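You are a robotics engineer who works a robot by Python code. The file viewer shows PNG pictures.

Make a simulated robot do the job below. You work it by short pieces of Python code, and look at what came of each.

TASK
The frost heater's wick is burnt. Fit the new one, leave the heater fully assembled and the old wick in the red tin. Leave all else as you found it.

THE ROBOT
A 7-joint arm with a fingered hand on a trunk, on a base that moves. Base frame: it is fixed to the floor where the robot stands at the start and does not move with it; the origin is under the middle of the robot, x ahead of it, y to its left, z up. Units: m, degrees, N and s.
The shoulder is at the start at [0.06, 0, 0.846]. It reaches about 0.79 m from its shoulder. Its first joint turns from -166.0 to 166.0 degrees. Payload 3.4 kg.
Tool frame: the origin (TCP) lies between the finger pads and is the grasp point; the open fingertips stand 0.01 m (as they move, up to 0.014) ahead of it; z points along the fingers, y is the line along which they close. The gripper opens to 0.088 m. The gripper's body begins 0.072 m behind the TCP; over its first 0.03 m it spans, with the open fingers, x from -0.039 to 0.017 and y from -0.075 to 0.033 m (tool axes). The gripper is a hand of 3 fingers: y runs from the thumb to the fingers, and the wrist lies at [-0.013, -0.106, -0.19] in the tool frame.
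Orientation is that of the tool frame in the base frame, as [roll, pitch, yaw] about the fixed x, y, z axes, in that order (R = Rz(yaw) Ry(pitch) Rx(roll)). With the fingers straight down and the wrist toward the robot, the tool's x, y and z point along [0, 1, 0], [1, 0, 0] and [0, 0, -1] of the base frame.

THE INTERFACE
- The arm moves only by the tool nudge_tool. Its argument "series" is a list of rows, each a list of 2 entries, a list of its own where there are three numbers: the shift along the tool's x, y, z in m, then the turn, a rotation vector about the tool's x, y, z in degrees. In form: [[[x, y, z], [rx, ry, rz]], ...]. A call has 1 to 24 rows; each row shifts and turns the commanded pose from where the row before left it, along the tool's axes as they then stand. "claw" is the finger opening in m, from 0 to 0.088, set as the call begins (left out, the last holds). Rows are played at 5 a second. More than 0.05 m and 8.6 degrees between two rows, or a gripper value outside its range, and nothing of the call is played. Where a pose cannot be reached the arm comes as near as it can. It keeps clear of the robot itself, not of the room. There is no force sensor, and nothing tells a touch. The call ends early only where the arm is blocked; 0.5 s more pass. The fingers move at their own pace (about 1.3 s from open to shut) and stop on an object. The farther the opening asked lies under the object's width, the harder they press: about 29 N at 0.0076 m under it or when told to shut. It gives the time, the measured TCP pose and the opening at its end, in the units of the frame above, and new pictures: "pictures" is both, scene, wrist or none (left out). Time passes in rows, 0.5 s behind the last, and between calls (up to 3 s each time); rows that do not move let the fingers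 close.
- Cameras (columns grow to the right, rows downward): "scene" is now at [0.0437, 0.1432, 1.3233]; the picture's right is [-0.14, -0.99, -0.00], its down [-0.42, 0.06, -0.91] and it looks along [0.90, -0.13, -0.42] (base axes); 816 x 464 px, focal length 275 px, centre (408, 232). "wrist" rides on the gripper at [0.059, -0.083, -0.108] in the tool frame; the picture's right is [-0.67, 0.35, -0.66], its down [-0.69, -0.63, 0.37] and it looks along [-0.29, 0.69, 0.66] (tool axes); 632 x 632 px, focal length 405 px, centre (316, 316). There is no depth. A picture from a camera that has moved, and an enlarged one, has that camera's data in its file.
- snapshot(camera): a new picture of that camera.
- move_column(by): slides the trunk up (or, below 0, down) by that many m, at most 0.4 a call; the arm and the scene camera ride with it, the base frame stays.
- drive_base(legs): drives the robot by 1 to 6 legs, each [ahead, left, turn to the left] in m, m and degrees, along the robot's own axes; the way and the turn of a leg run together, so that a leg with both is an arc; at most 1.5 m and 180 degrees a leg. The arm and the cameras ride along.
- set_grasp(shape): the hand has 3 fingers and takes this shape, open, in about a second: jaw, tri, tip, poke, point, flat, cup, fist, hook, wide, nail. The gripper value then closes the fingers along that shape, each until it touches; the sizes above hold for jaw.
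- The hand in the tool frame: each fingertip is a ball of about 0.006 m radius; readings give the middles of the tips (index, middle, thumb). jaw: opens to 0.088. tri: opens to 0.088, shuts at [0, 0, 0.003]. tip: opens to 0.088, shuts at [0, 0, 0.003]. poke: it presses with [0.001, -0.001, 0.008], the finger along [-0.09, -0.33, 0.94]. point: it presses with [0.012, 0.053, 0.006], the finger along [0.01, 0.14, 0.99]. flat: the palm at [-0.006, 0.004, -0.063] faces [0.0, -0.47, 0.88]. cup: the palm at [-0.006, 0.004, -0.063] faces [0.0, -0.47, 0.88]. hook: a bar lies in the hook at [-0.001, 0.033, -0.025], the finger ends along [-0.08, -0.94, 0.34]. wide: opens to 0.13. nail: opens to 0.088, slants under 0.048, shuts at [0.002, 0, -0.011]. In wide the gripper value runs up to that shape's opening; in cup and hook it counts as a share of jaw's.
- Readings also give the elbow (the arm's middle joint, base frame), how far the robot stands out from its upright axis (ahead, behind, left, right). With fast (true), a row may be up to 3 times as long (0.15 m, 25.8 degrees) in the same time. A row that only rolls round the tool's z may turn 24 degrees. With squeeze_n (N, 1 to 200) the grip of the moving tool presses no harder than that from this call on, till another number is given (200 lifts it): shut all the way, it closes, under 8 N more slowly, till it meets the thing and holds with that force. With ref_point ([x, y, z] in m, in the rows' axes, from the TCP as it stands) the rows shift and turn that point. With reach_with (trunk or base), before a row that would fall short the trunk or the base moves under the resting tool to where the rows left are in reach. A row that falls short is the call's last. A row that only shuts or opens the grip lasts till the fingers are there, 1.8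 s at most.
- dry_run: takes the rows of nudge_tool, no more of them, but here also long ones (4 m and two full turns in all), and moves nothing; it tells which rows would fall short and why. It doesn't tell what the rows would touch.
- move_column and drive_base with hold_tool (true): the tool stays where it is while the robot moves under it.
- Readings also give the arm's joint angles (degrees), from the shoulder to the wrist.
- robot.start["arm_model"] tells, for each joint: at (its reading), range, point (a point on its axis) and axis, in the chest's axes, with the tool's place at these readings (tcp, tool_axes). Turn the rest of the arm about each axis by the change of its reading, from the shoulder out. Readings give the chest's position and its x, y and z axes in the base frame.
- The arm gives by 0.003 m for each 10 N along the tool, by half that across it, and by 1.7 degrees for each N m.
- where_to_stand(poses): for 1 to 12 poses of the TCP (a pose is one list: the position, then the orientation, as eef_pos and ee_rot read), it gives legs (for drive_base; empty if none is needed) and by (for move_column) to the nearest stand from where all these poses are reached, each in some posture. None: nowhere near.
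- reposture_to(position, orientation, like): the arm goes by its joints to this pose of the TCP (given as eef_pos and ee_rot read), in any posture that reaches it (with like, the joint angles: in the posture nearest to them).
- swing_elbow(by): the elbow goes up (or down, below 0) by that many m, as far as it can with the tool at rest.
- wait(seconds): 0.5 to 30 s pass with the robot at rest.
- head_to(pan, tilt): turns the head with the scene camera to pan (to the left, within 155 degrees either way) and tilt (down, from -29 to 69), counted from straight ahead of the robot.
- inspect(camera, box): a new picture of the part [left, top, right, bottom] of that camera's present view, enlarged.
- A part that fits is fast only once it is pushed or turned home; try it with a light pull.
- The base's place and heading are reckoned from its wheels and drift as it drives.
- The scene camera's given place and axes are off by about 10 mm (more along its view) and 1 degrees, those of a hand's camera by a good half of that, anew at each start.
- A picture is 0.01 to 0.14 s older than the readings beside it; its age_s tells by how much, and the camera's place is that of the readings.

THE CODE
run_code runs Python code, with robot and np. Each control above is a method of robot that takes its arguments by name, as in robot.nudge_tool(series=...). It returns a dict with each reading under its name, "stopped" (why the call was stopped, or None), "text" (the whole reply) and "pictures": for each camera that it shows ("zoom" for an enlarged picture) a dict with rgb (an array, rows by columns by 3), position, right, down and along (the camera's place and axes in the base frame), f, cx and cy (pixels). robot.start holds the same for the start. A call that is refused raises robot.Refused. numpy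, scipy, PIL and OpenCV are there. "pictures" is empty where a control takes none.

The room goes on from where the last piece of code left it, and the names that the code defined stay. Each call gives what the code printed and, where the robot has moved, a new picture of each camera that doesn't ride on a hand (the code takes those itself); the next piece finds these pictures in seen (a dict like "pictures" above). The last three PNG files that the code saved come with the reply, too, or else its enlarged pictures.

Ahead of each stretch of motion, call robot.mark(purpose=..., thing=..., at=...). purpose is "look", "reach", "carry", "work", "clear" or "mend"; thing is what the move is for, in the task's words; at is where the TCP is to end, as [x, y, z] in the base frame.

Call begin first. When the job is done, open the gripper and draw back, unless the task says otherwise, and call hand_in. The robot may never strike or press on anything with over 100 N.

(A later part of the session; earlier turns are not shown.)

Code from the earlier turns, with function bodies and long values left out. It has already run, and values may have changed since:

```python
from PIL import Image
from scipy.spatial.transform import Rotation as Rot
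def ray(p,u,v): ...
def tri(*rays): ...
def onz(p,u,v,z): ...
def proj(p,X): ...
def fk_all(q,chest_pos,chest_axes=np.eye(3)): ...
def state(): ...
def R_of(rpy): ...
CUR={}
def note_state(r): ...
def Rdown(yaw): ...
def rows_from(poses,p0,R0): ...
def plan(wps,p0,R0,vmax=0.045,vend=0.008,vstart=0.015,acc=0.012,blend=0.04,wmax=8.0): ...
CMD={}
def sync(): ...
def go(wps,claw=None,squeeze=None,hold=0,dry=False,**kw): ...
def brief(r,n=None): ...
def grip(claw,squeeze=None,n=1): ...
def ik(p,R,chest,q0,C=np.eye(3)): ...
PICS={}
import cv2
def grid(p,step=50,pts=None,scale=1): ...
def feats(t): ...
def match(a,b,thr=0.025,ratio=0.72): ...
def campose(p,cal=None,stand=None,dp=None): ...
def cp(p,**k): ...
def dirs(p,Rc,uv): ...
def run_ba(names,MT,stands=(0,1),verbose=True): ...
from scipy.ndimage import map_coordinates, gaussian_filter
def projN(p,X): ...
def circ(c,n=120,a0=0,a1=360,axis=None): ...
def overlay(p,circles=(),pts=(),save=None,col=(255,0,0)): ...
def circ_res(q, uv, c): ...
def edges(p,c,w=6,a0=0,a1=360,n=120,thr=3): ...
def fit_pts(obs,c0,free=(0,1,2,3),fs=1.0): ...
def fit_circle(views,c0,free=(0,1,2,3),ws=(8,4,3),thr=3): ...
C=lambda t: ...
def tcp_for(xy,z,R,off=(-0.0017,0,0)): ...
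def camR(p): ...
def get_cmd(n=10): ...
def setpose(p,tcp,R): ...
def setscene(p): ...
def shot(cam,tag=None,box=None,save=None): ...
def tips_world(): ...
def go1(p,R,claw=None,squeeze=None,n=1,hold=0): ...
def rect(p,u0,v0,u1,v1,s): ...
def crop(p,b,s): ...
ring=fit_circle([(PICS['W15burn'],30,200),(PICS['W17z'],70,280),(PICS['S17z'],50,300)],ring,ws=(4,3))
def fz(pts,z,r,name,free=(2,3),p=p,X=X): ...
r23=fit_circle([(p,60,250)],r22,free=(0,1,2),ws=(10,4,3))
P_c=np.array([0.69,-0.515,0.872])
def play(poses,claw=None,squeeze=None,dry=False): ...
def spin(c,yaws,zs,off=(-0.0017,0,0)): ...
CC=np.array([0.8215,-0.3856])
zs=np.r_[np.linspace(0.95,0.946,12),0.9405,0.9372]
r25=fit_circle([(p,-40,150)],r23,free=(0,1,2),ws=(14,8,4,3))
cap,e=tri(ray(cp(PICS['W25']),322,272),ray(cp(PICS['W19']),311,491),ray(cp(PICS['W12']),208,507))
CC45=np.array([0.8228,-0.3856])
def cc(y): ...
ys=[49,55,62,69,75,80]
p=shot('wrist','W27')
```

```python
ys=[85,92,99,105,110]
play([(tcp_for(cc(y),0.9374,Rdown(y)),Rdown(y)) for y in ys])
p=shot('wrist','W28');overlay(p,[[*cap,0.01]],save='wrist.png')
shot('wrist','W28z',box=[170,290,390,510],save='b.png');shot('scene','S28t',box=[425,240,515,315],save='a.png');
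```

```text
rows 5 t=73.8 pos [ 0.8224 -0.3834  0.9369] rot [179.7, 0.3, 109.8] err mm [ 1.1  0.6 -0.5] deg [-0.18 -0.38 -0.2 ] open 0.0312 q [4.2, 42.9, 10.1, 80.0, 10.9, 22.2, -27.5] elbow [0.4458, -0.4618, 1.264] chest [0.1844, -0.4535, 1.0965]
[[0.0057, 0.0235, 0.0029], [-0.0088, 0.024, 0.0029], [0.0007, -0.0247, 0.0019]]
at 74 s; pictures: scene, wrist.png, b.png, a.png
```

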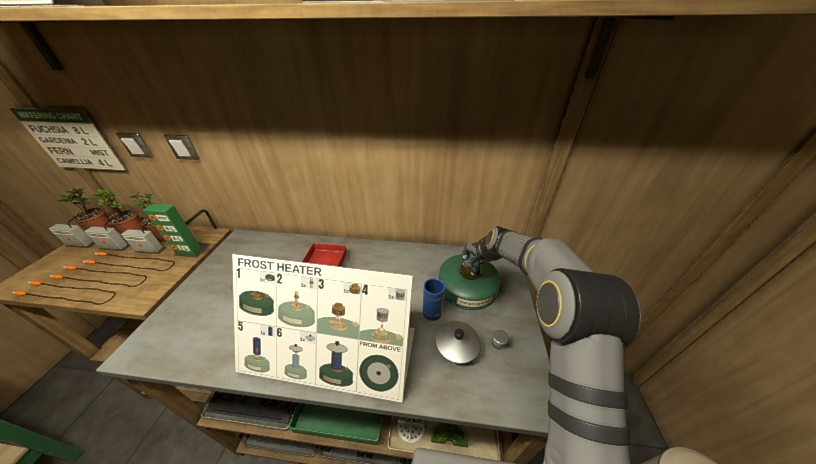

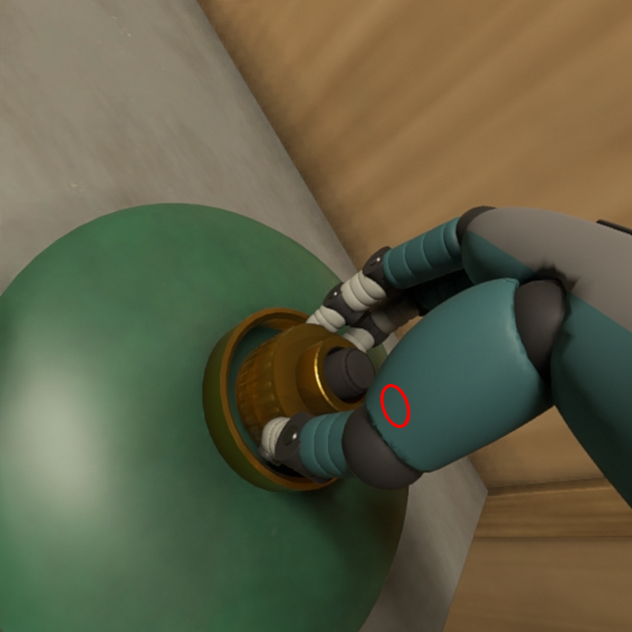

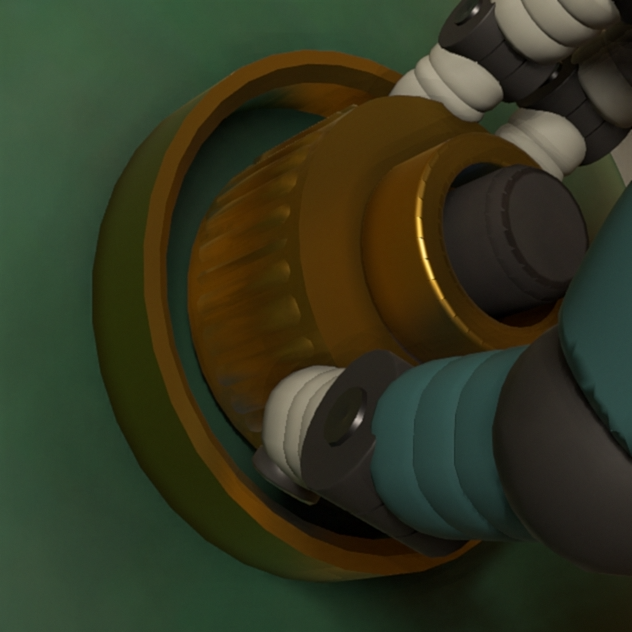

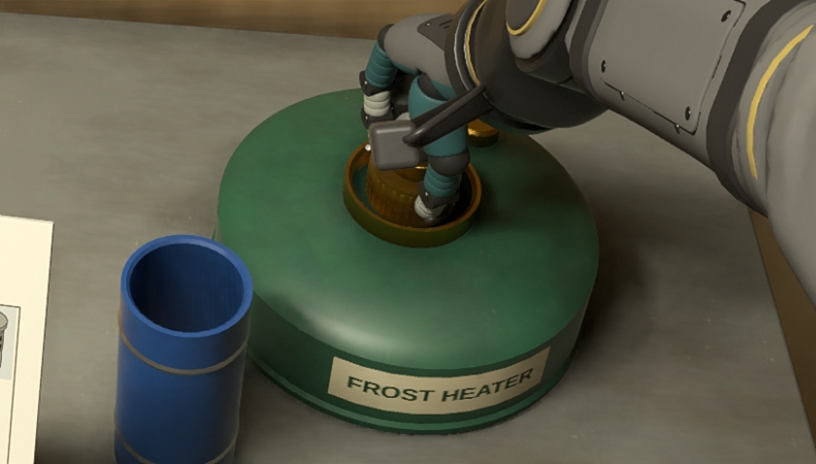

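```python
ys=[115,122,129,135,140]
play([(tcp_for(cc(y),0.9376,Rdown(y)),Rdown(y)) for y in ys])
shot('wrist','W29z',box=[170,290,390,510],save='b.png');shot('scene','S29t',box=[425,240,515,315],save='a.png');
def collar_h(t,z0=0.94):
    p=PICS[t];yaw=Rot.from_matrix(p['R']).as_euler('xyz',degrees=True)[2];a=yaw-140
    import io,contextlib
    with contextlib.redirect_stdout(io.StringIO()):
        r=fit_circle([(p,60+a,240+a)],[*(p['tcp']+p['R']@np.array([-0.0017,0,0]))[:2],0.927,0.0333],free=(0,1,2),ws=(14,8,4,3))
        b=fit_circle([(p,90+a,240+a)],[r[0],r[1],r[2]+0.0225+z0-0.94,0.0132],free=(2,),ws=(8,4,3),thr=1)
        s=fit_circle([(p,70+a,200+a)],[r[0],r[1],r[2]+0.013+z0-0.94,0.022],free=(2,),ws=(8,4,3),thr=0.5)
    print(t,round(yaw),'ring',r[:3],'boss-ring',round((b[2]-r[2])*1000,2),'shoulder-ring',round((s[2]-r[2])*1000,2));return r,b,s
for t in ['W23z','W26z','W27z','W28z','W29z']: collar_h(t)
```

```text
rows 5 t=75.3 pos [ 0.8205 -0.3843  0.9372] rot [-180.0, 0.0, 139.8] err mm [ 0.3  0.2 -0.4] deg [-0.   0.  -0.2] open 0.0317 q [17.5, 53.8, 26.8, 65.2, 12.4, 41.9, -62.6] elbow [0.4659, -0.5101, 1.2255] chest [0.1846, -0.4536, 1.0968]
[[0.0044, 0.0228, 0.0034], [-0.0107, 0.0238, 0.0025], [0.0018, -0.024, 0.0015]]
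W23z 140 ring [ 0.8218 -0.3857  0.927 ] boss-ring 23.34 shoulder-ring 13.1
W26z 45 ring [ 0.8226 -0.3852  0.9277] boss-ring 22.64 shoulder-ring 13.11
W27z 80 ring [ 0.8225 -0.3858  0.927 ] boss-ring 23.59 shoulder-ring 13.35
W28z 110 ring [ 0.8221 -0.3861  0.9275] boss-ring 23.62 shoulder-ring 13.48
W29z 140 ring [ 0.8221 -0.3863  0.9273] boss-ring 23.74 shoulder-ring 13.51
at 75 s; pictures: scene, b.png, a.png
```

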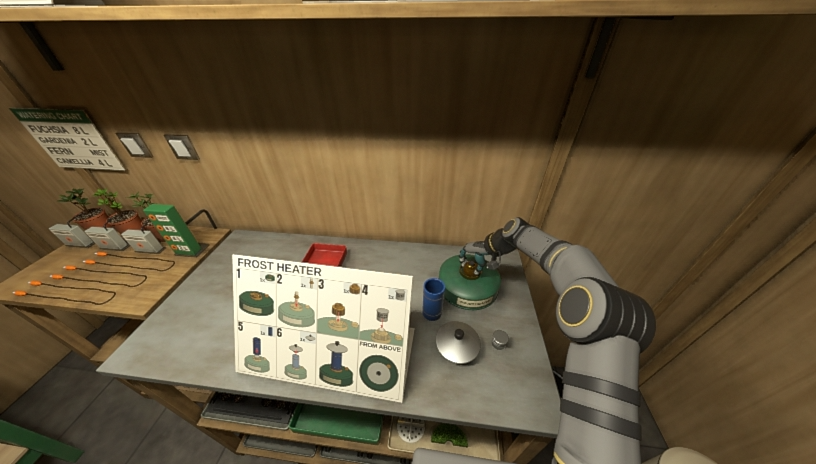

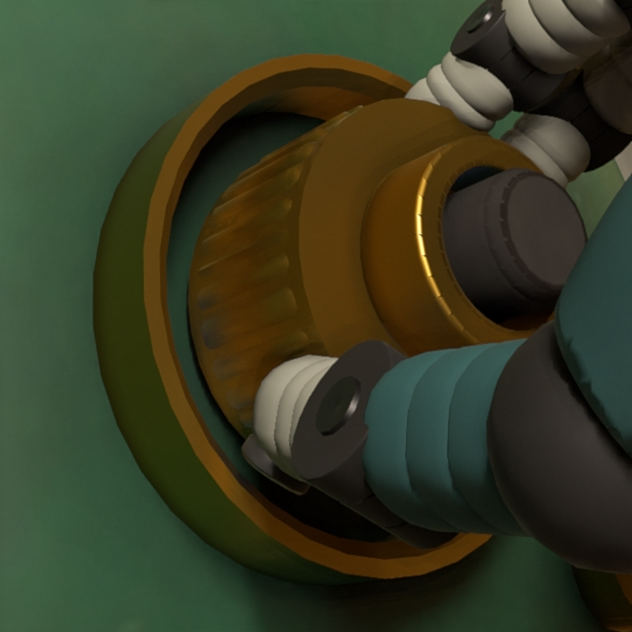

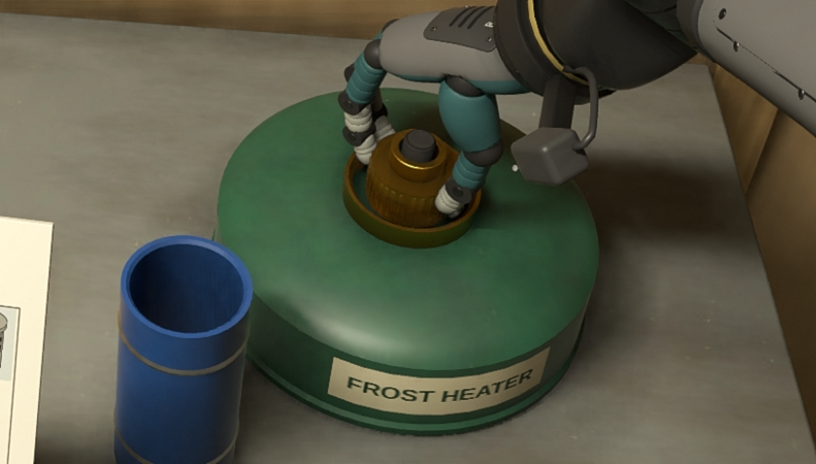

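```python
robot.mark(purpose='carry', thing='collar of the frost heater', at=P_c.tolist())
play(spin(CC,[138.5,138,138],[0.9388,0.941,0.9436]))
shot('wrist','W30z',box=[170,290,390,510],save='b.png');shot('scene','S30t',box=[425,240,515,315],save='a.png');
```

```text
rows 3 t=76.2 pos [ 0.8205 -0.3843  0.9376] rot [-179.7, -0.1, 137.9] err mm [ 0.3  0.2 -6. ] deg [-0.16  0.28 -0.1 ] open 0.0309 q [17.1, 52.7, 26.1, 66.6, 12.5, 40.7, -60.7] elbow [0.4621, -0.5067, 1.2279] chest [0.1859, -0.4547, 1.0956]
[[0.0044, 0.0228, 0.0034], [-0.0091, 0.024, 0.0039], [0.0008, -0.0238, 0.002]]
at 76 s; pictures: scene, b.png, a.png
```

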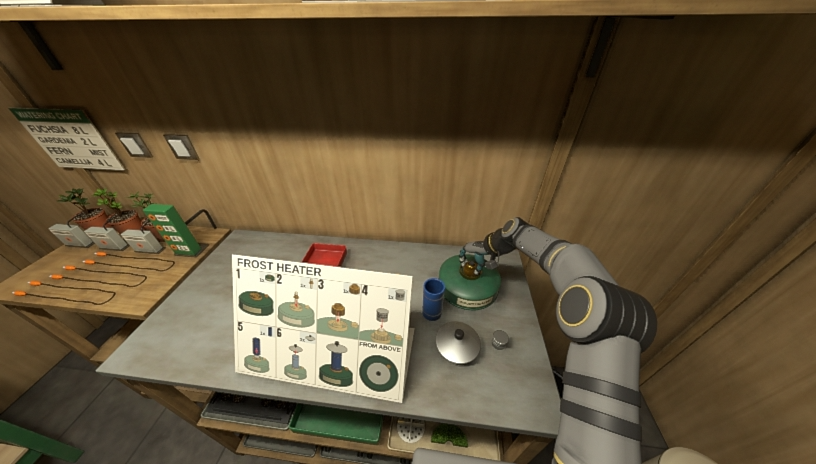

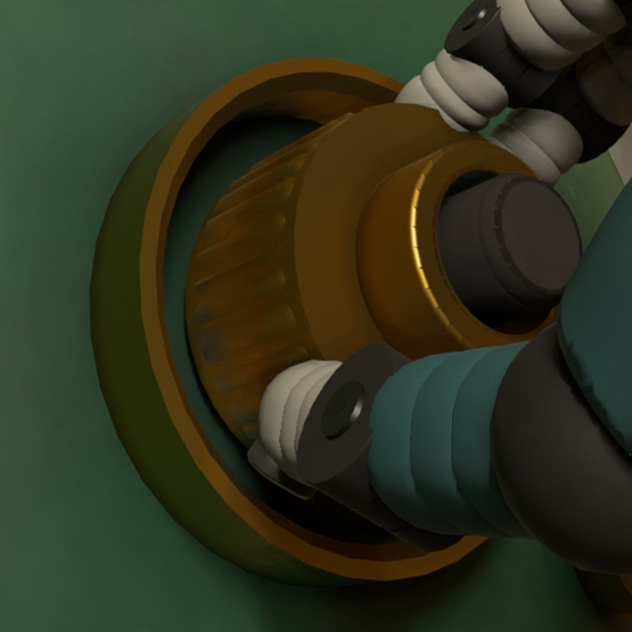

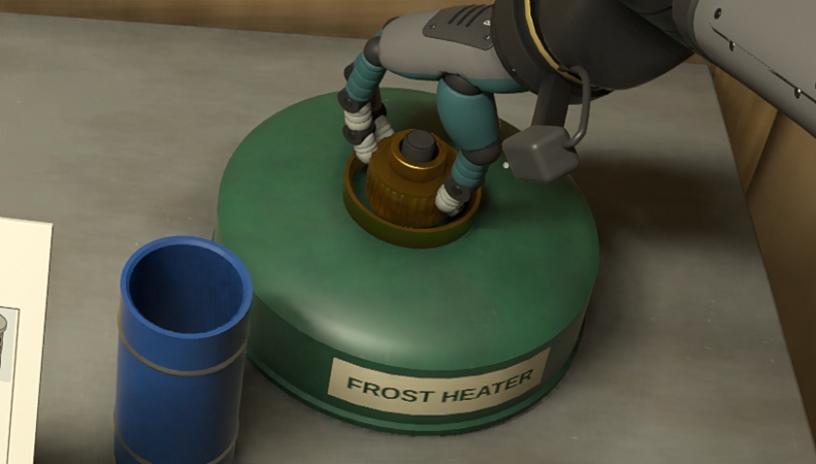

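```python
import io,contextlib
def quiet(f,*a,**k):
    with contextlib.redirect_stdout(io.StringIO()): return f(*a,**k)
def yaw_of(p): return Rot.from_matrix(p['R']).as_euler('xyz',degrees=True)[2]
RF={}
for t in ['W23z','W25z','W26z','W27z','W28z','W29z','W30z']:
    p=PICS[t];a=yaw_of(p)-140
    c0=[*(p['tcp']+p['R']@np.array([-0.0017,0,0]))[:2],0.927+(0.005 if t=='W30z' else 0),0.0333]
    RF[t]=quiet(fit_circle,[(p,60+a,240+a)],c0,free=(0,1,2),ws=(16,8,4,3));print(t,RF[t])
rows=[]
for t,r in RF.items():
    p=PICS[t];q=cp(p);a=yaw_of(p)-140
    A,Z=np.meshgrid(np.radians(np.arange(120,225,0.1)+a),np.arange(0.016,-0.008,-0.0002))
    X=np.stack([r[0]+0.022*np.cos(A),r[1]+0.022*np.sin(A),r[2]+Z],-1)
    uv=projN(q,X.reshape(-1,3)).reshape(*A.shape,2)-0.5
    im=cv2.remap(p['rgb'],uv[...,0].astype('f4'),uv[...,1].astype('f4'),cv2.INTER_CUBIC).astype(float)
    im=np.clip(im*110/im[...,0].mean(),0,255).astype('u1');im=np.ascontiguousarray(im)
    cv2.putText(im,f'{t} {yaw_of(p):.0f}',(5,110),0,0.5,(255,255,255));rows.append(im)
    g=im[25:45,:,0].astype(float).mean(0);g-=gaussian_filter(g,60);th=np.arange(120,225,0.1);m=(th>140)&(th<200)
    amp={n:np.sum(g[m]*np.exp(-1j*n*np.radians(th[m]))) for n in range(24,50,2)}
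    n=max(amp,key=lambda k:abs(amp[k]));print(t,n,[round(-np.degrees(np.angle(amp[k]))/k,1) for k in(32,36)])
Image.fromarray(np.vstack(rows)).save('a.png')
```

```text
W23z [ 0.8218 -0.3857  0.927   0.0333]
W25z [ 0.8232 -0.3856  0.9267  0.0333]
W26z [ 0.8226 -0.3852  0.9277  0.0333]
W27z [ 0.8225 -0.3858  0.927   0.0333]
W28z [ 0.8221 -0.3861  0.9275  0.0333]
W29z [ 0.8221 -0.3863  0.9273  0.0333]
W30z [ 0.822  -0.3866  0.9326  0.0333]
W23z 38 [np.float64(-4.4), np.float64(3.8)]
W25z 36 [np.float64(-1.7), np.float64(-0.8)]
W26z 36 [np.float64(-0.7), np.float64(-0.0)]
W27z 28 [np.float64(-2.8), np.float64(0.9)]
W28z 36 [np.float64(1.7), np.float64(1.8)]
W29z 26 [np.float64(0.6), np.float64(-2.9)]
W30z 28 [np.float64(3.5), np.float64(1.3)]
at 76 s; pictures: a.png
```

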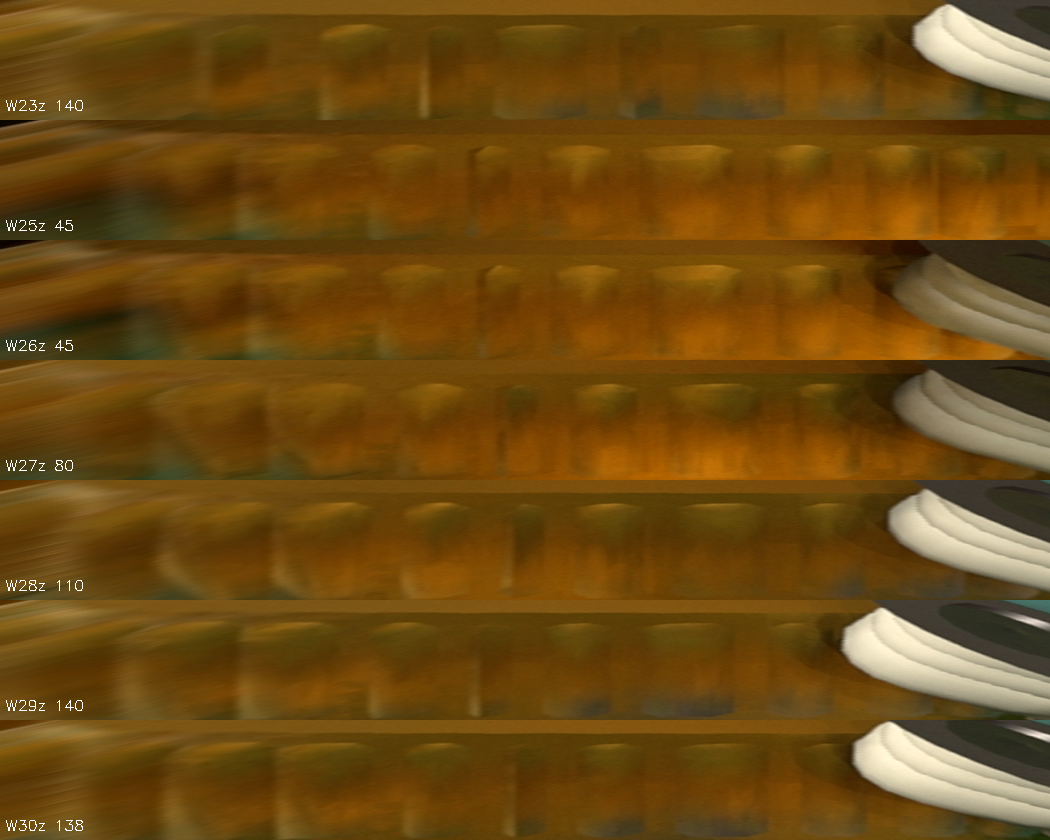

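```python
robot.mark(purpose='work', thing='collar of the frost heater', at=tcp_for(CC,0.94,Rdown(165)).tolist())
CC=np.array([0.8219,-0.3860])
play(spin(CC,[141,147,154,160,164],[0.9402,0.9398,0.9398,0.9398,0.9398]))
shot('wrist','W31z',box=[170,290,390,510],save='b.png');shot('scene','S31t',box=[425,240,515,315],save='c.png');
def unwrap(ts,save='a.png'):
    rows=[]
    for t in ts:
        p=PICS[t];q=cp(p);a=yaw_of(p)-140
        if t not in RF:
            c0=[*(p['tcp']+p['R']@np.array([-0.0017,0,0]))[:2],0.928,0.0333]
            RF[t]=quiet(fit_circle,[(p,60+a,240+a)],c0,free=(0,1,2),ws=(20,10,4,3));print(t,RF[t])
        r=RF[t]
        A,Z=np.meshgrid(np.radians(np.arange(120,225,0.1)+a),np.arange(0.020,-0.008,-0.0002))
        X=np.stack([r[0]+0.022*np.cos(A),r[1]+0.022*np.sin(A),r[2]+Z],-1)
        uv=projN(q,X.reshape(-1,3)).reshape(*A.shape,2)-0.5
        im=cv2.remap(p['rgb'],uv[...,0].astype('f4'),uv[...,1].astype('f4'),cv2.INTER_CUBIC).astype(float)
        im=np.ascontiguousarray(np.clip(im*110/im[...,0].mean(),0,255).astype('u1'))
        g=gaussian_filter(im[:,300:700,0].astype(float).mean(1),0.8);d=-np.gradient(g);j=d[:42].argmax();j=j+0.5*(d[j-1]-d[j+1])/(d[j-1]-2*d[j]+d[j+1])
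        print(t,'shoulder above ring mm',round(20-0.2*j,2))
        cv2.putText(im,f'{t} {yaw_of(p):.0f}',(5,130),0,0.5,(255,255,255));rows.append(im)
    Image.fromarray(np.vstack(rows)).save(save)
unwrap(['W23z','W26z','W28z','W29z','W30z','W31z'])
```

```text
rows 5 t=77.7 pos [ 0.8204 -0.3855  0.9383] rot [-179.8, -0.2, 163.9] err mm [ 0.1  0.  -1.5] deg [-0.14  0.25 -0.1 ] open 0.0309 q [14.6, 68.0, 30.9, 39.4, 8.3, 67.6, -80.7] elbow [0.4923, -0.5005, 1.1652] chest [0.1837, -0.4542, 1.095]
[[0.0044, 0.0228, 0.0034], [-0.0088, 0.0235, 0.0033], [0.0008, -0.0238, 0.002]]
W23z shoulder above ring mm 13.13
W26z shoulder above ring mm 18.79
W28z shoulder above ring mm 13.52
W29z shoulder above ring mm 13.55
W30z shoulder above ring mm 13.42
W31z [ 0.8227 -0.3868  0.9288  0.0333]
W31z shoulder above ring mm 13.56
at 78 s; pictures: scene, b.png, c.png, a.png
```

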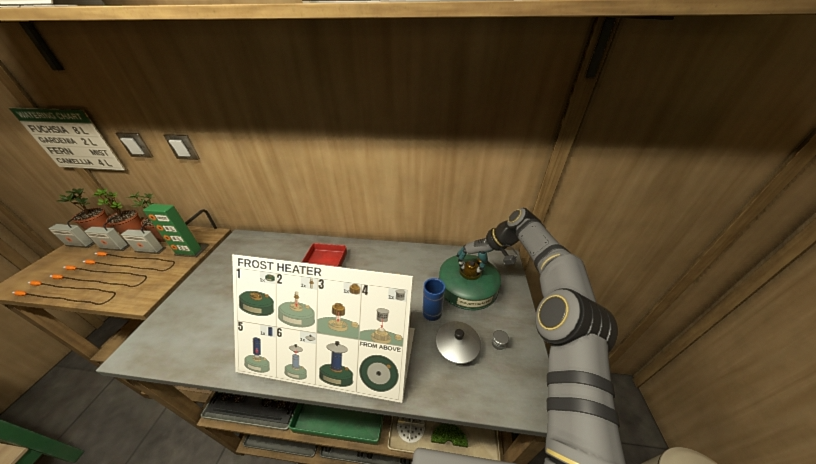

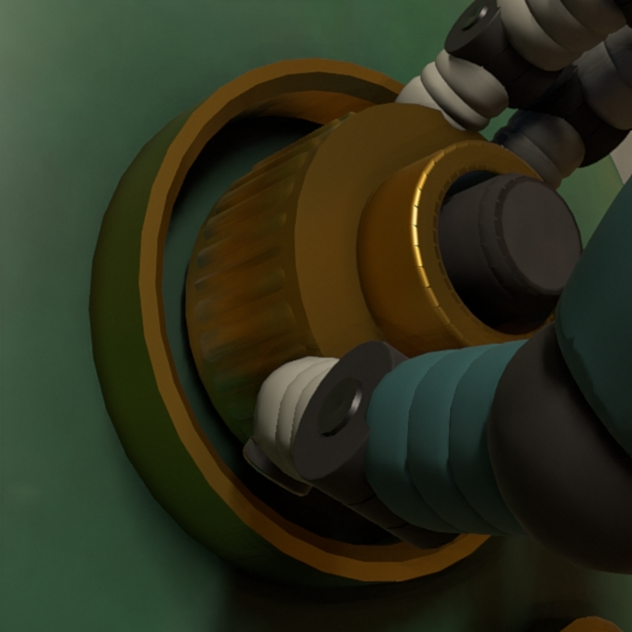

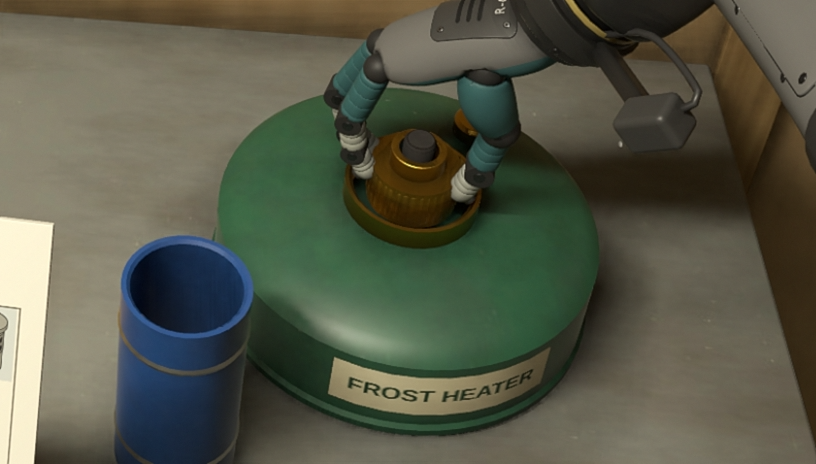

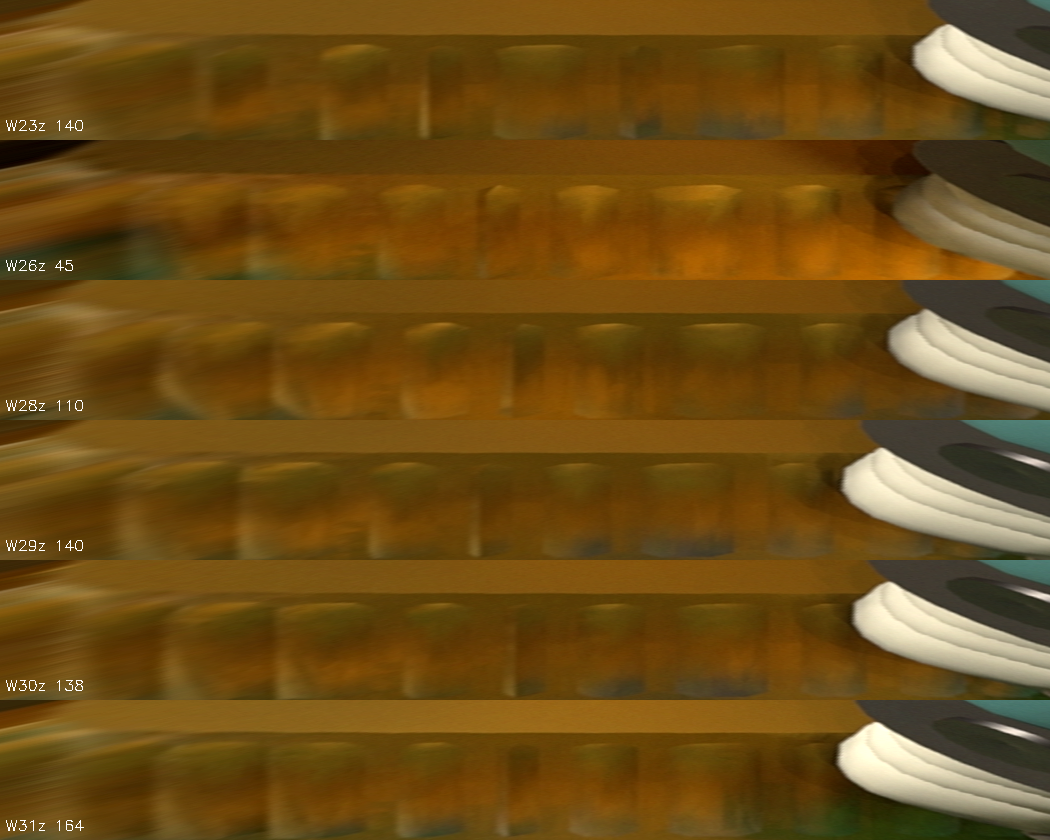

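```python
def cc(y): return np.array([np.interp(y,[28,45,80,110,140,164],[0.8230,0.8229,0.8225,0.8222,0.8220,0.8222]),np.interp(y,[28,45,80,110,140,164],[-0.3852,-0.3854,-0.3858,-0.3860,-0.3861,-0.3864])])
def ease(a,b,n):
    t=np.linspace(0,1,n+1)[1:];s=0.6*(t*t*(3-2*t))+0.4*t;return a+(b-a)*s
def windback(y0,y1,z,zup=0.004,n=9,claw=0.058):
    p0=tcp_for(cc(y0),z+0.0008,Rdown(y0));p1=p0+[0,0,zup]
    poses=[(p0,Rdown(y0)),(p0,Rdown(y0))]
    d=np.sign(y1-y0)
    poses+=[(p1,Rdown(y0+4*d))]+[(p1,Rdown(y)) for y in ease(y0+4*d,y1-4*d,n)]
    poses+=[(tcp_for(cc(y1),z,Rdown(y1)),Rdown(y1))]
    rows=rows_from(poses,CMD['p'],CMD['R'])
    rows=[[[0.0 if abs(v)<1e-9 else v for v in a],[0.0 if abs(v)<1e-6 else v for v in b]] for a,b in rows]
    r=robot.nudge_tool(series=rows,claw=claw);note_state(r);CMD['p'],CMD['R']=poses[-1]
    if r['stopped']: print('STOPPED',r['stopped'],r['text'])
    brief(r,len(rows))
robot.mark(purpose='work', thing='collar of the frost heater', at=tcp_for(CC,0.94,Rdown(160)).tolist())
windback(164,30,0.9374)
grip(0.0,squeeze=28,n=1)
shot('wrist','W32z',box=[170,290,390,510])
ys=np.linspace(30,95,10)[1:];ys[0]=35
play([(tcp_for(cc(y),0.9396,Rdown(y)),Rdown(y)) for y in ys])
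shot('wrist','W33z',box=[170,290,390,510],save='b.png');
unwrap(['W31z','W32z','W33z'])
```

```text
rows 13 t=80.7 pos [ 0.8236 -0.3855  0.9367] rot [179.8, -0.2, 29.8] err mm [-0.9 -1.1 -0.7] deg [-0.07 -0.27 -0.2 ] open 0.0588 q [-38.9, 66.1, -49.5, 54.8, 9.2, 59.9, 73.8] elbow [0.454, -0.3188, 1.1828] chest [0.1846, -0.4537, 1.0948]
rows 1 t=82.5 pos [ 0.8242 -0.3826  0.9356] rot [179.8, -0.2, 30.1] err mm [-0.3  1.8 -1.8] deg [-0.07 -0.27  0.1 ] open 0.0335 q [-38.9, 66.1, -49.4, 54.7, 9.3, 59.8, 73.7] elbow [0.454, -0.3188, 1.1828] chest [0.1848, -0.4534, 1.0948]
[[0.0051, 0.0246, 0.0031], [-0.0095, 0.0261, 0.0029], [-0.0001, -0.0229, 0.0012]]
rows 9 t=84.8 pos [ 0.82   -0.3834  0.9376] rot [-179.8, 0.1, 94.8] err mm [-2.2  0.8 -2. ] deg [-0.12  0.19 -0.2 ] open 0.031 q [-10.5, 41.3, -6.5, 82.1, 8.4, 20.1, -4.8] elbow [0.442, -0.4253, 1.267] chest [0.1847, -0.4538, 1.0947]
[[0.0051, 0.0246, 0.0031], [-0.0095, 0.0261, 0.0029], [0.0014, -0.0217, 0.0023]]
W31z shoulder above ring mm 13.56
W32z [ 0.8234 -0.3863  0.9277  0.0333]
W32z shoulder above ring mm 12.84
W33z [ 0.8235 -0.3862  0.9296  0.0333]
W33z shoulder above ring mm 13.77
at 85 s; pictures: scene, b.png, a.png
```

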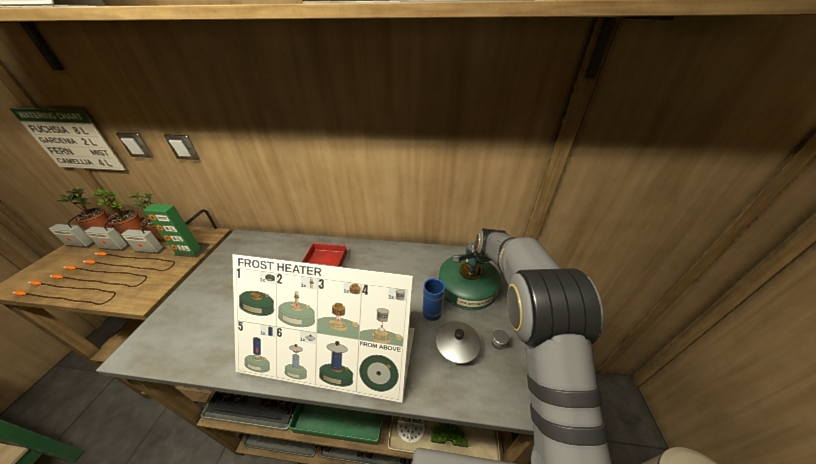

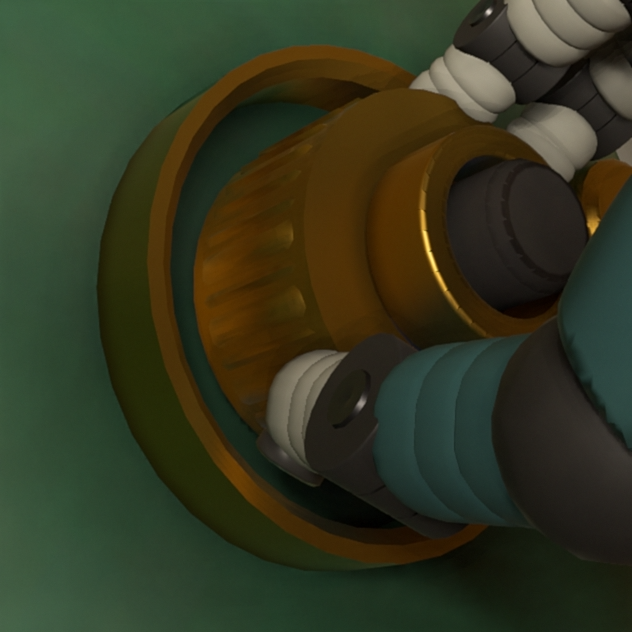

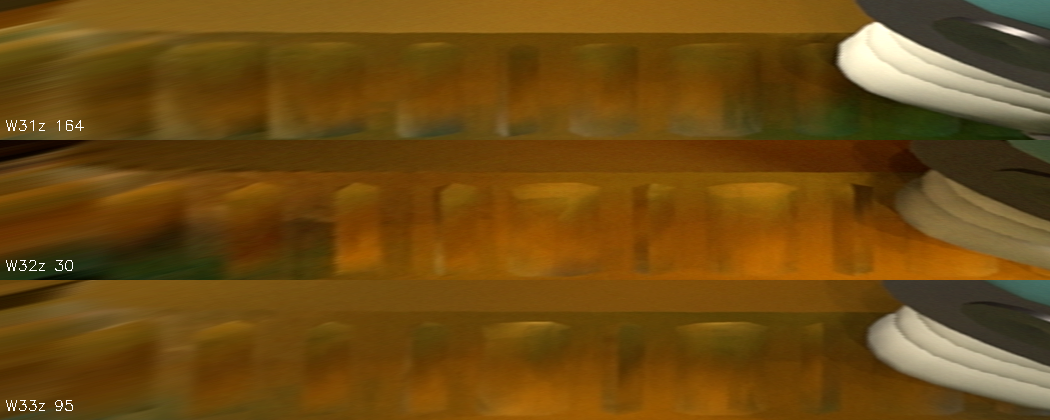

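```python
ys=np.linspace(95,164,10)[1:]
play([(tcp_for(cc(y),0.9400,Rdown(y)),Rdown(y)) for y in ys])
shot('wrist','W34z',box=[170,290,390,510],save='b.png');shot('scene','S34t',box=[425,240,515,315],save='c.png');
unwrap(['W31z','W33z','W34z'])
```

```text
rows 9 t=87.2 pos [ 0.8199 -0.3876  0.9384] rot [-179.9, -0.1, 163.9] err mm [-0.7 -1.7 -1.6] deg [-0.07  0.12 -0.1 ] open 0.031 q [14.9, 67.8, 31.1, 39.7, 7.9, 67.4, -80.5] elbow [0.4896, -0.5021, 1.1673] chest [0.1852, -0.4542, 1.0942]
[[0.0051, 0.0246, 0.0031], [-0.0088, 0.0271, 0.0035], [-0.0011, -0.0217, 0.0023]]
W31z shoulder above ring mm 13.56
W33z shoulder above ring mm 13.77
W34z [ 0.8253 -0.3838  0.9247  0.0333]
W34z shoulder above ring mm 15.07
at 87 s; pictures: scene, b.png, c.png, a.png
```

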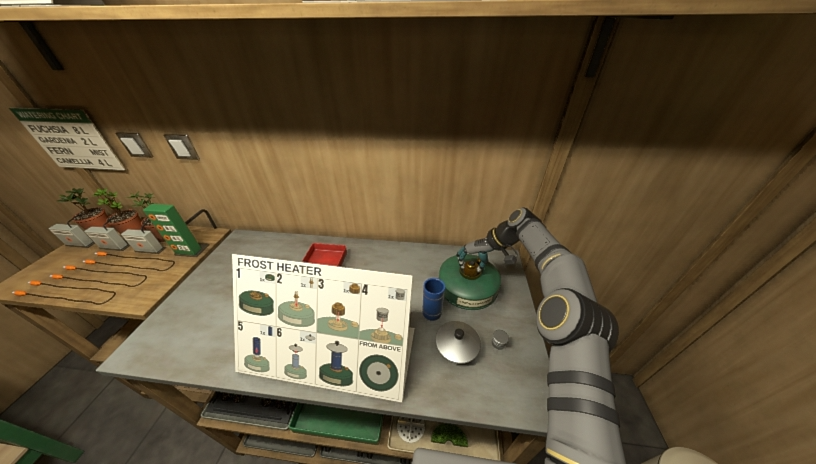

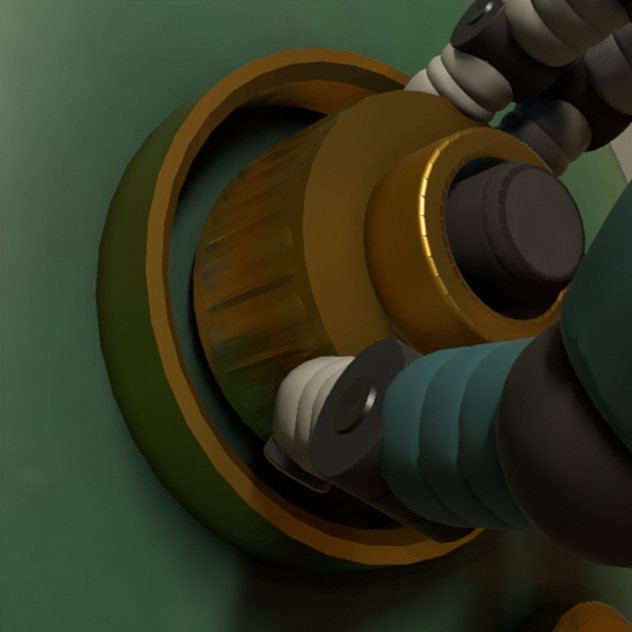

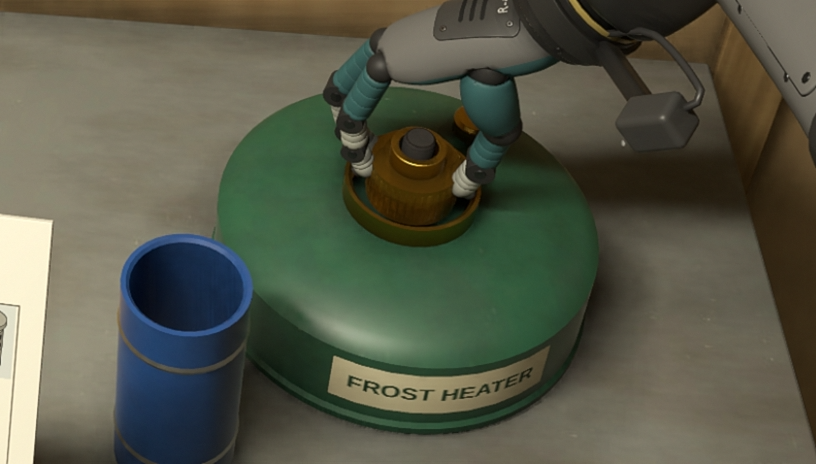

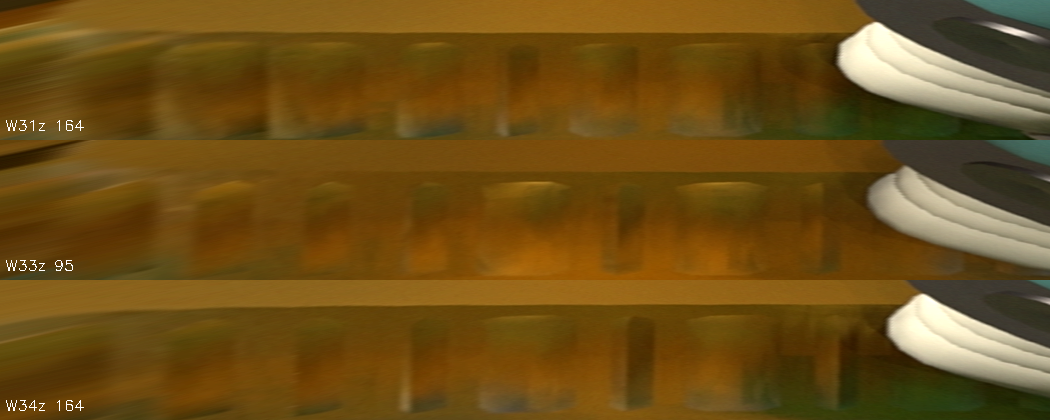

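```python
p=PICS['W34z']
c0,e,n=fit_pts([(p,[(146,260),(155,180),(200,100),(255,61),(320,48),(385,66),(160,365),(210,470),(290,535),(380,561),(440,555)])],[0.8227,-0.3868,0.9288,0.0333],free=(0,1,2),fs=2)
RF['W34z']=fit_circle([(p,84,264)],c0,free=(0,1,2),ws=(4,3));overlay(p,[RF['W34z']],save='b.png')
unwrap(['W31z','W33z','W34z'])
```

```text
circle [ 0.8232 -0.3854  0.9293  0.0333] med px 0.25 116
W31z shoulder above ring mm 13.56
W33z shoulder above ring mm 13.77
W34z shoulder above ring mm 14.03
at 87 s; pictures: b.png, a.png
```

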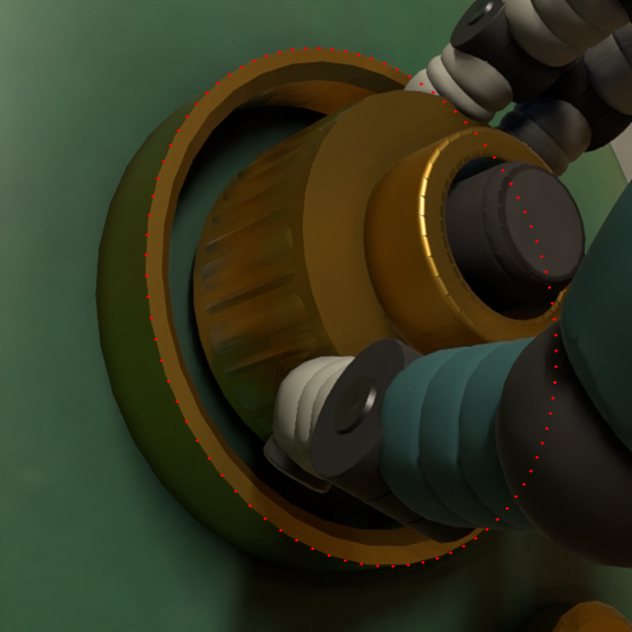

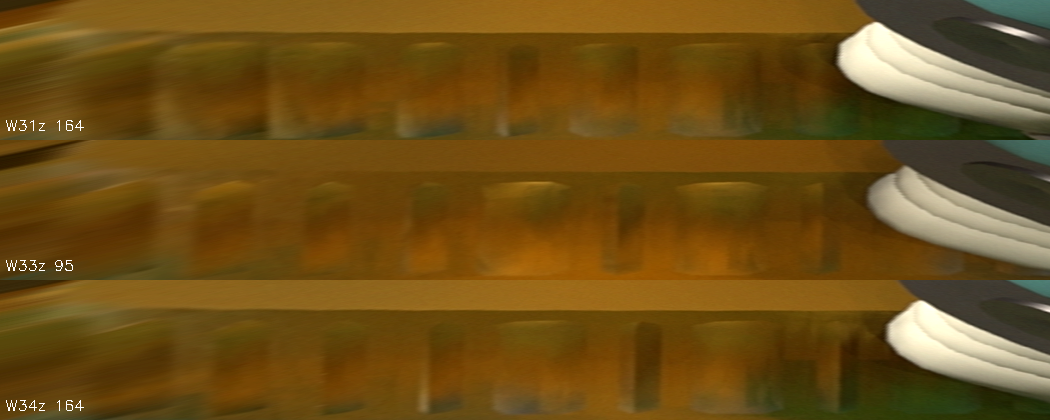

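```python
def ringfit(p,z=0.928):
    a=yaw_of(p)-140;best=None
    c0=(p['tcp']+p['R']@np.array([-0.0017,0,0]))
    for dz in (-0.003,0,0.003):
        for dx in (-0.0015,0.0015):
            for dy in (-0.0015,0.0015):
                c=np.array([c0[0]+dx,c0[1]+dy,z+dz,0.0333])
                try:
                    c=quiet(fit_circle,[(p,60+a,240+a)],c,free=(0,1,2),ws=(10,4))
                except Exception: continue
                E=edges(p,c,3,60+a,240+a);sc=(abs(circ_res(cp(p),E,c))<0.8).sum() if len(E) else 0
                if best is None or sc>best[0]: best=(sc,c)
    return best[1]
TURN=252
def stroke(k,z0,y0=30,y1=164,bias=0.0025):
    windback(164,y0,z0)
    grip(0.0,squeeze=28,n=1)
    shot('wrist',f'K{k}a',box=[170,290,390,510])
    ys=np.r_[y0+4,np.linspace(y0+4,y1-4,16)[1:],y1];zs=z0+bias+(ys-y0)/360*0.0013
    play([(tcp_for(cc(y),z,Rdown(y)),Rdown(y)) for y,z in zip(ys,zs)])
    shot('wrist',f'K{k}b',box=[170,290,390,510],save='b.png');shot('scene',f'K{k}s',box=[425,240,515,315],save='c.png')
    for t in (f'K{k}a',f'K{k}b'): RF[t]=ringfit(PICS[t]);print(t,RF[t])
    unwrap([f'K{k}a',f'K{k}b'])
stroke(3,0.9378)
```

```text
rows 13 t=90.3 pos [ 0.8245 -0.3843  0.9372] rot [-179.8, 0.0, 29.8] err mm [ 0.   0.1 -0.6] deg [ 0.17  0.1  -0.2 ] open 0.0608 q [-38.4, 65.9, -48.8, 53.9, 8.7, 60.7, 73.8] elbow [0.4528, -0.3209, 1.1788] chest [0.1852, -0.4537, 1.0942]
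rows 1 t=92.5 pos [ 0.8248 -0.3838  0.9367] rot [-179.8, 0.1, 30.0] err mm [ 0.3  0.6 -1.1] deg [ 0.12  0.19 -0.  ] open 0.0313 q [-38.3, 65.9, -48.7, 53.9, 8.7, 60.7, 73.6] elbow [0.4526, -0.3191, 1.1791] chest [0.1846, -0.454, 1.0957]
[[0.0052, 0.0251, 0.0041], [-0.0104, 0.0247, 0.003], [0.0005, -0.024, 0.0041]]
rows 17 t=96.4 pos [ 0.8197 -0.3868  0.9378] rot [-179.9, 0.0, 163.9] err mm [-0.9 -0.9 -3. ] deg [-0.1   0.03 -0.1 ] open 0.0299 q [14.8, 68.1, 31.2, 39.1, 7.9, 67.7, -80.6] elbow [0.4904, -0.502, 1.166] chest [0.1844, -0.4546, 1.0958]
[[0.0072, 0.0239, 0.0019], [-0.0092, 0.0249, 0.0022], [-0.0003, -0.0231, 0.0021]]
K3a [ 0.8237 -0.3862  0.9283  0.0333]
K3b [ 0.8227 -0.3855  0.9294  0.0333]
K3a shoulder above ring mm 13.33
K3b shoulder above ring mm 14.72
at 96 s; pictures: scene, b.png, c.png, a.png
```

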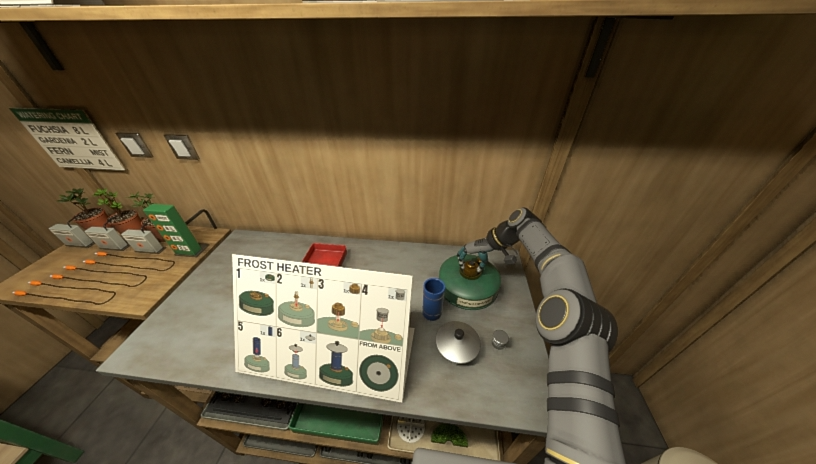

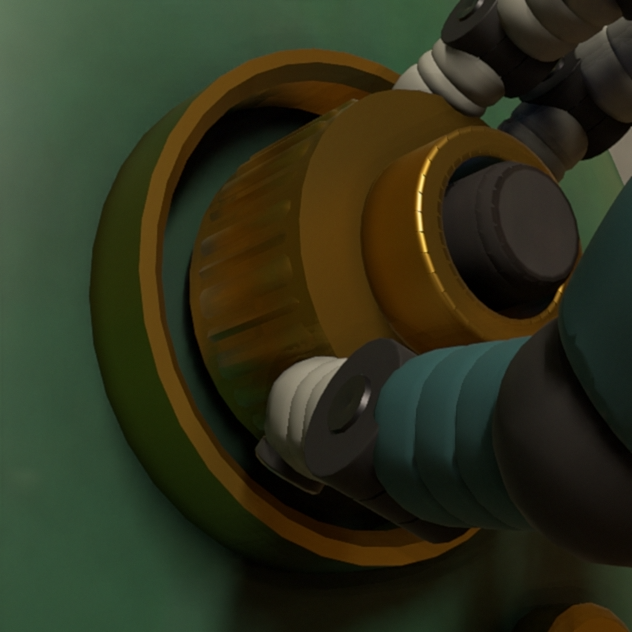

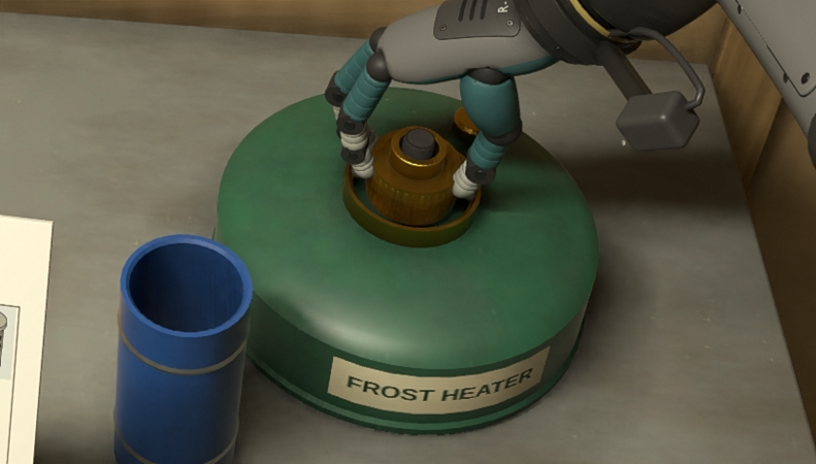

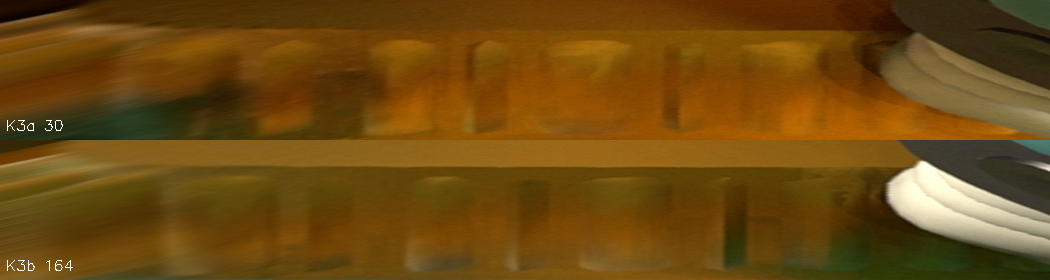

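```python
stroke(4,0.9380)
```

```text
rows 13 t=99.4 pos [ 0.8251 -0.385   0.9367] rot [-179.9, 0.1, 29.8] err mm [ 0.6 -0.6 -1.3] deg [ 0.04  0.14 -0.2 ] open 0.0582 q [-38.1, 66.3, -48.8, 53.3, 8.7, 61.0, 73.8] elbow [0.4521, -0.3251, 1.1819] chest [0.1843, -0.4542, 1.0958]
rows 1 t=100.8 pos [ 0.8254 -0.385   0.9366] rot [-179.9, 0.2, 29.9] err mm [ 0.9 -0.6 -1.4] deg [-0.01  0.22 -0.1 ] open 0.0363 q [-38.1, 66.2, -48.7, 53.3, 8.7, 60.9, 73.6] elbow [0.4543, -0.3232, 1.1789] chest [0.1843, -0.4542, 1.0958]
[[0.0053, 0.0249, 0.0029], [-0.0088, 0.0264, 0.0038], [-0.0007, -0.0247, 0.0028]]
rows 17 t=104.7 pos [ 0.82   -0.385   0.9383] rot [-179.9, 0.2, 164.2] err mm [-0.6  0.9 -2.7] deg [-0.15 -0.16  0.2 ] open 0.0307 q [15.6, 68.4, 33.9, 39.5, 5.1, 67.4, -80.0] elbow [0.491, -0.5027, 1.1661] chest [0.1842, -0.4546, 1.0958]
[[0.0048, 0.0237, 0.004], [-0.0102, 0.0254, 0.0026], [-0.001, -0.0239, 0.0016]]
K4a [ 0.8229 -0.3852  0.9282  0.0333]
K4b [ 0.8233 -0.3871  0.9296  0.0333]
K4a shoulder above ring mm 13.8
K4b shoulder above ring mm 15.25
at 105 s; pictures: scene, b.png, c.png, a.png
```

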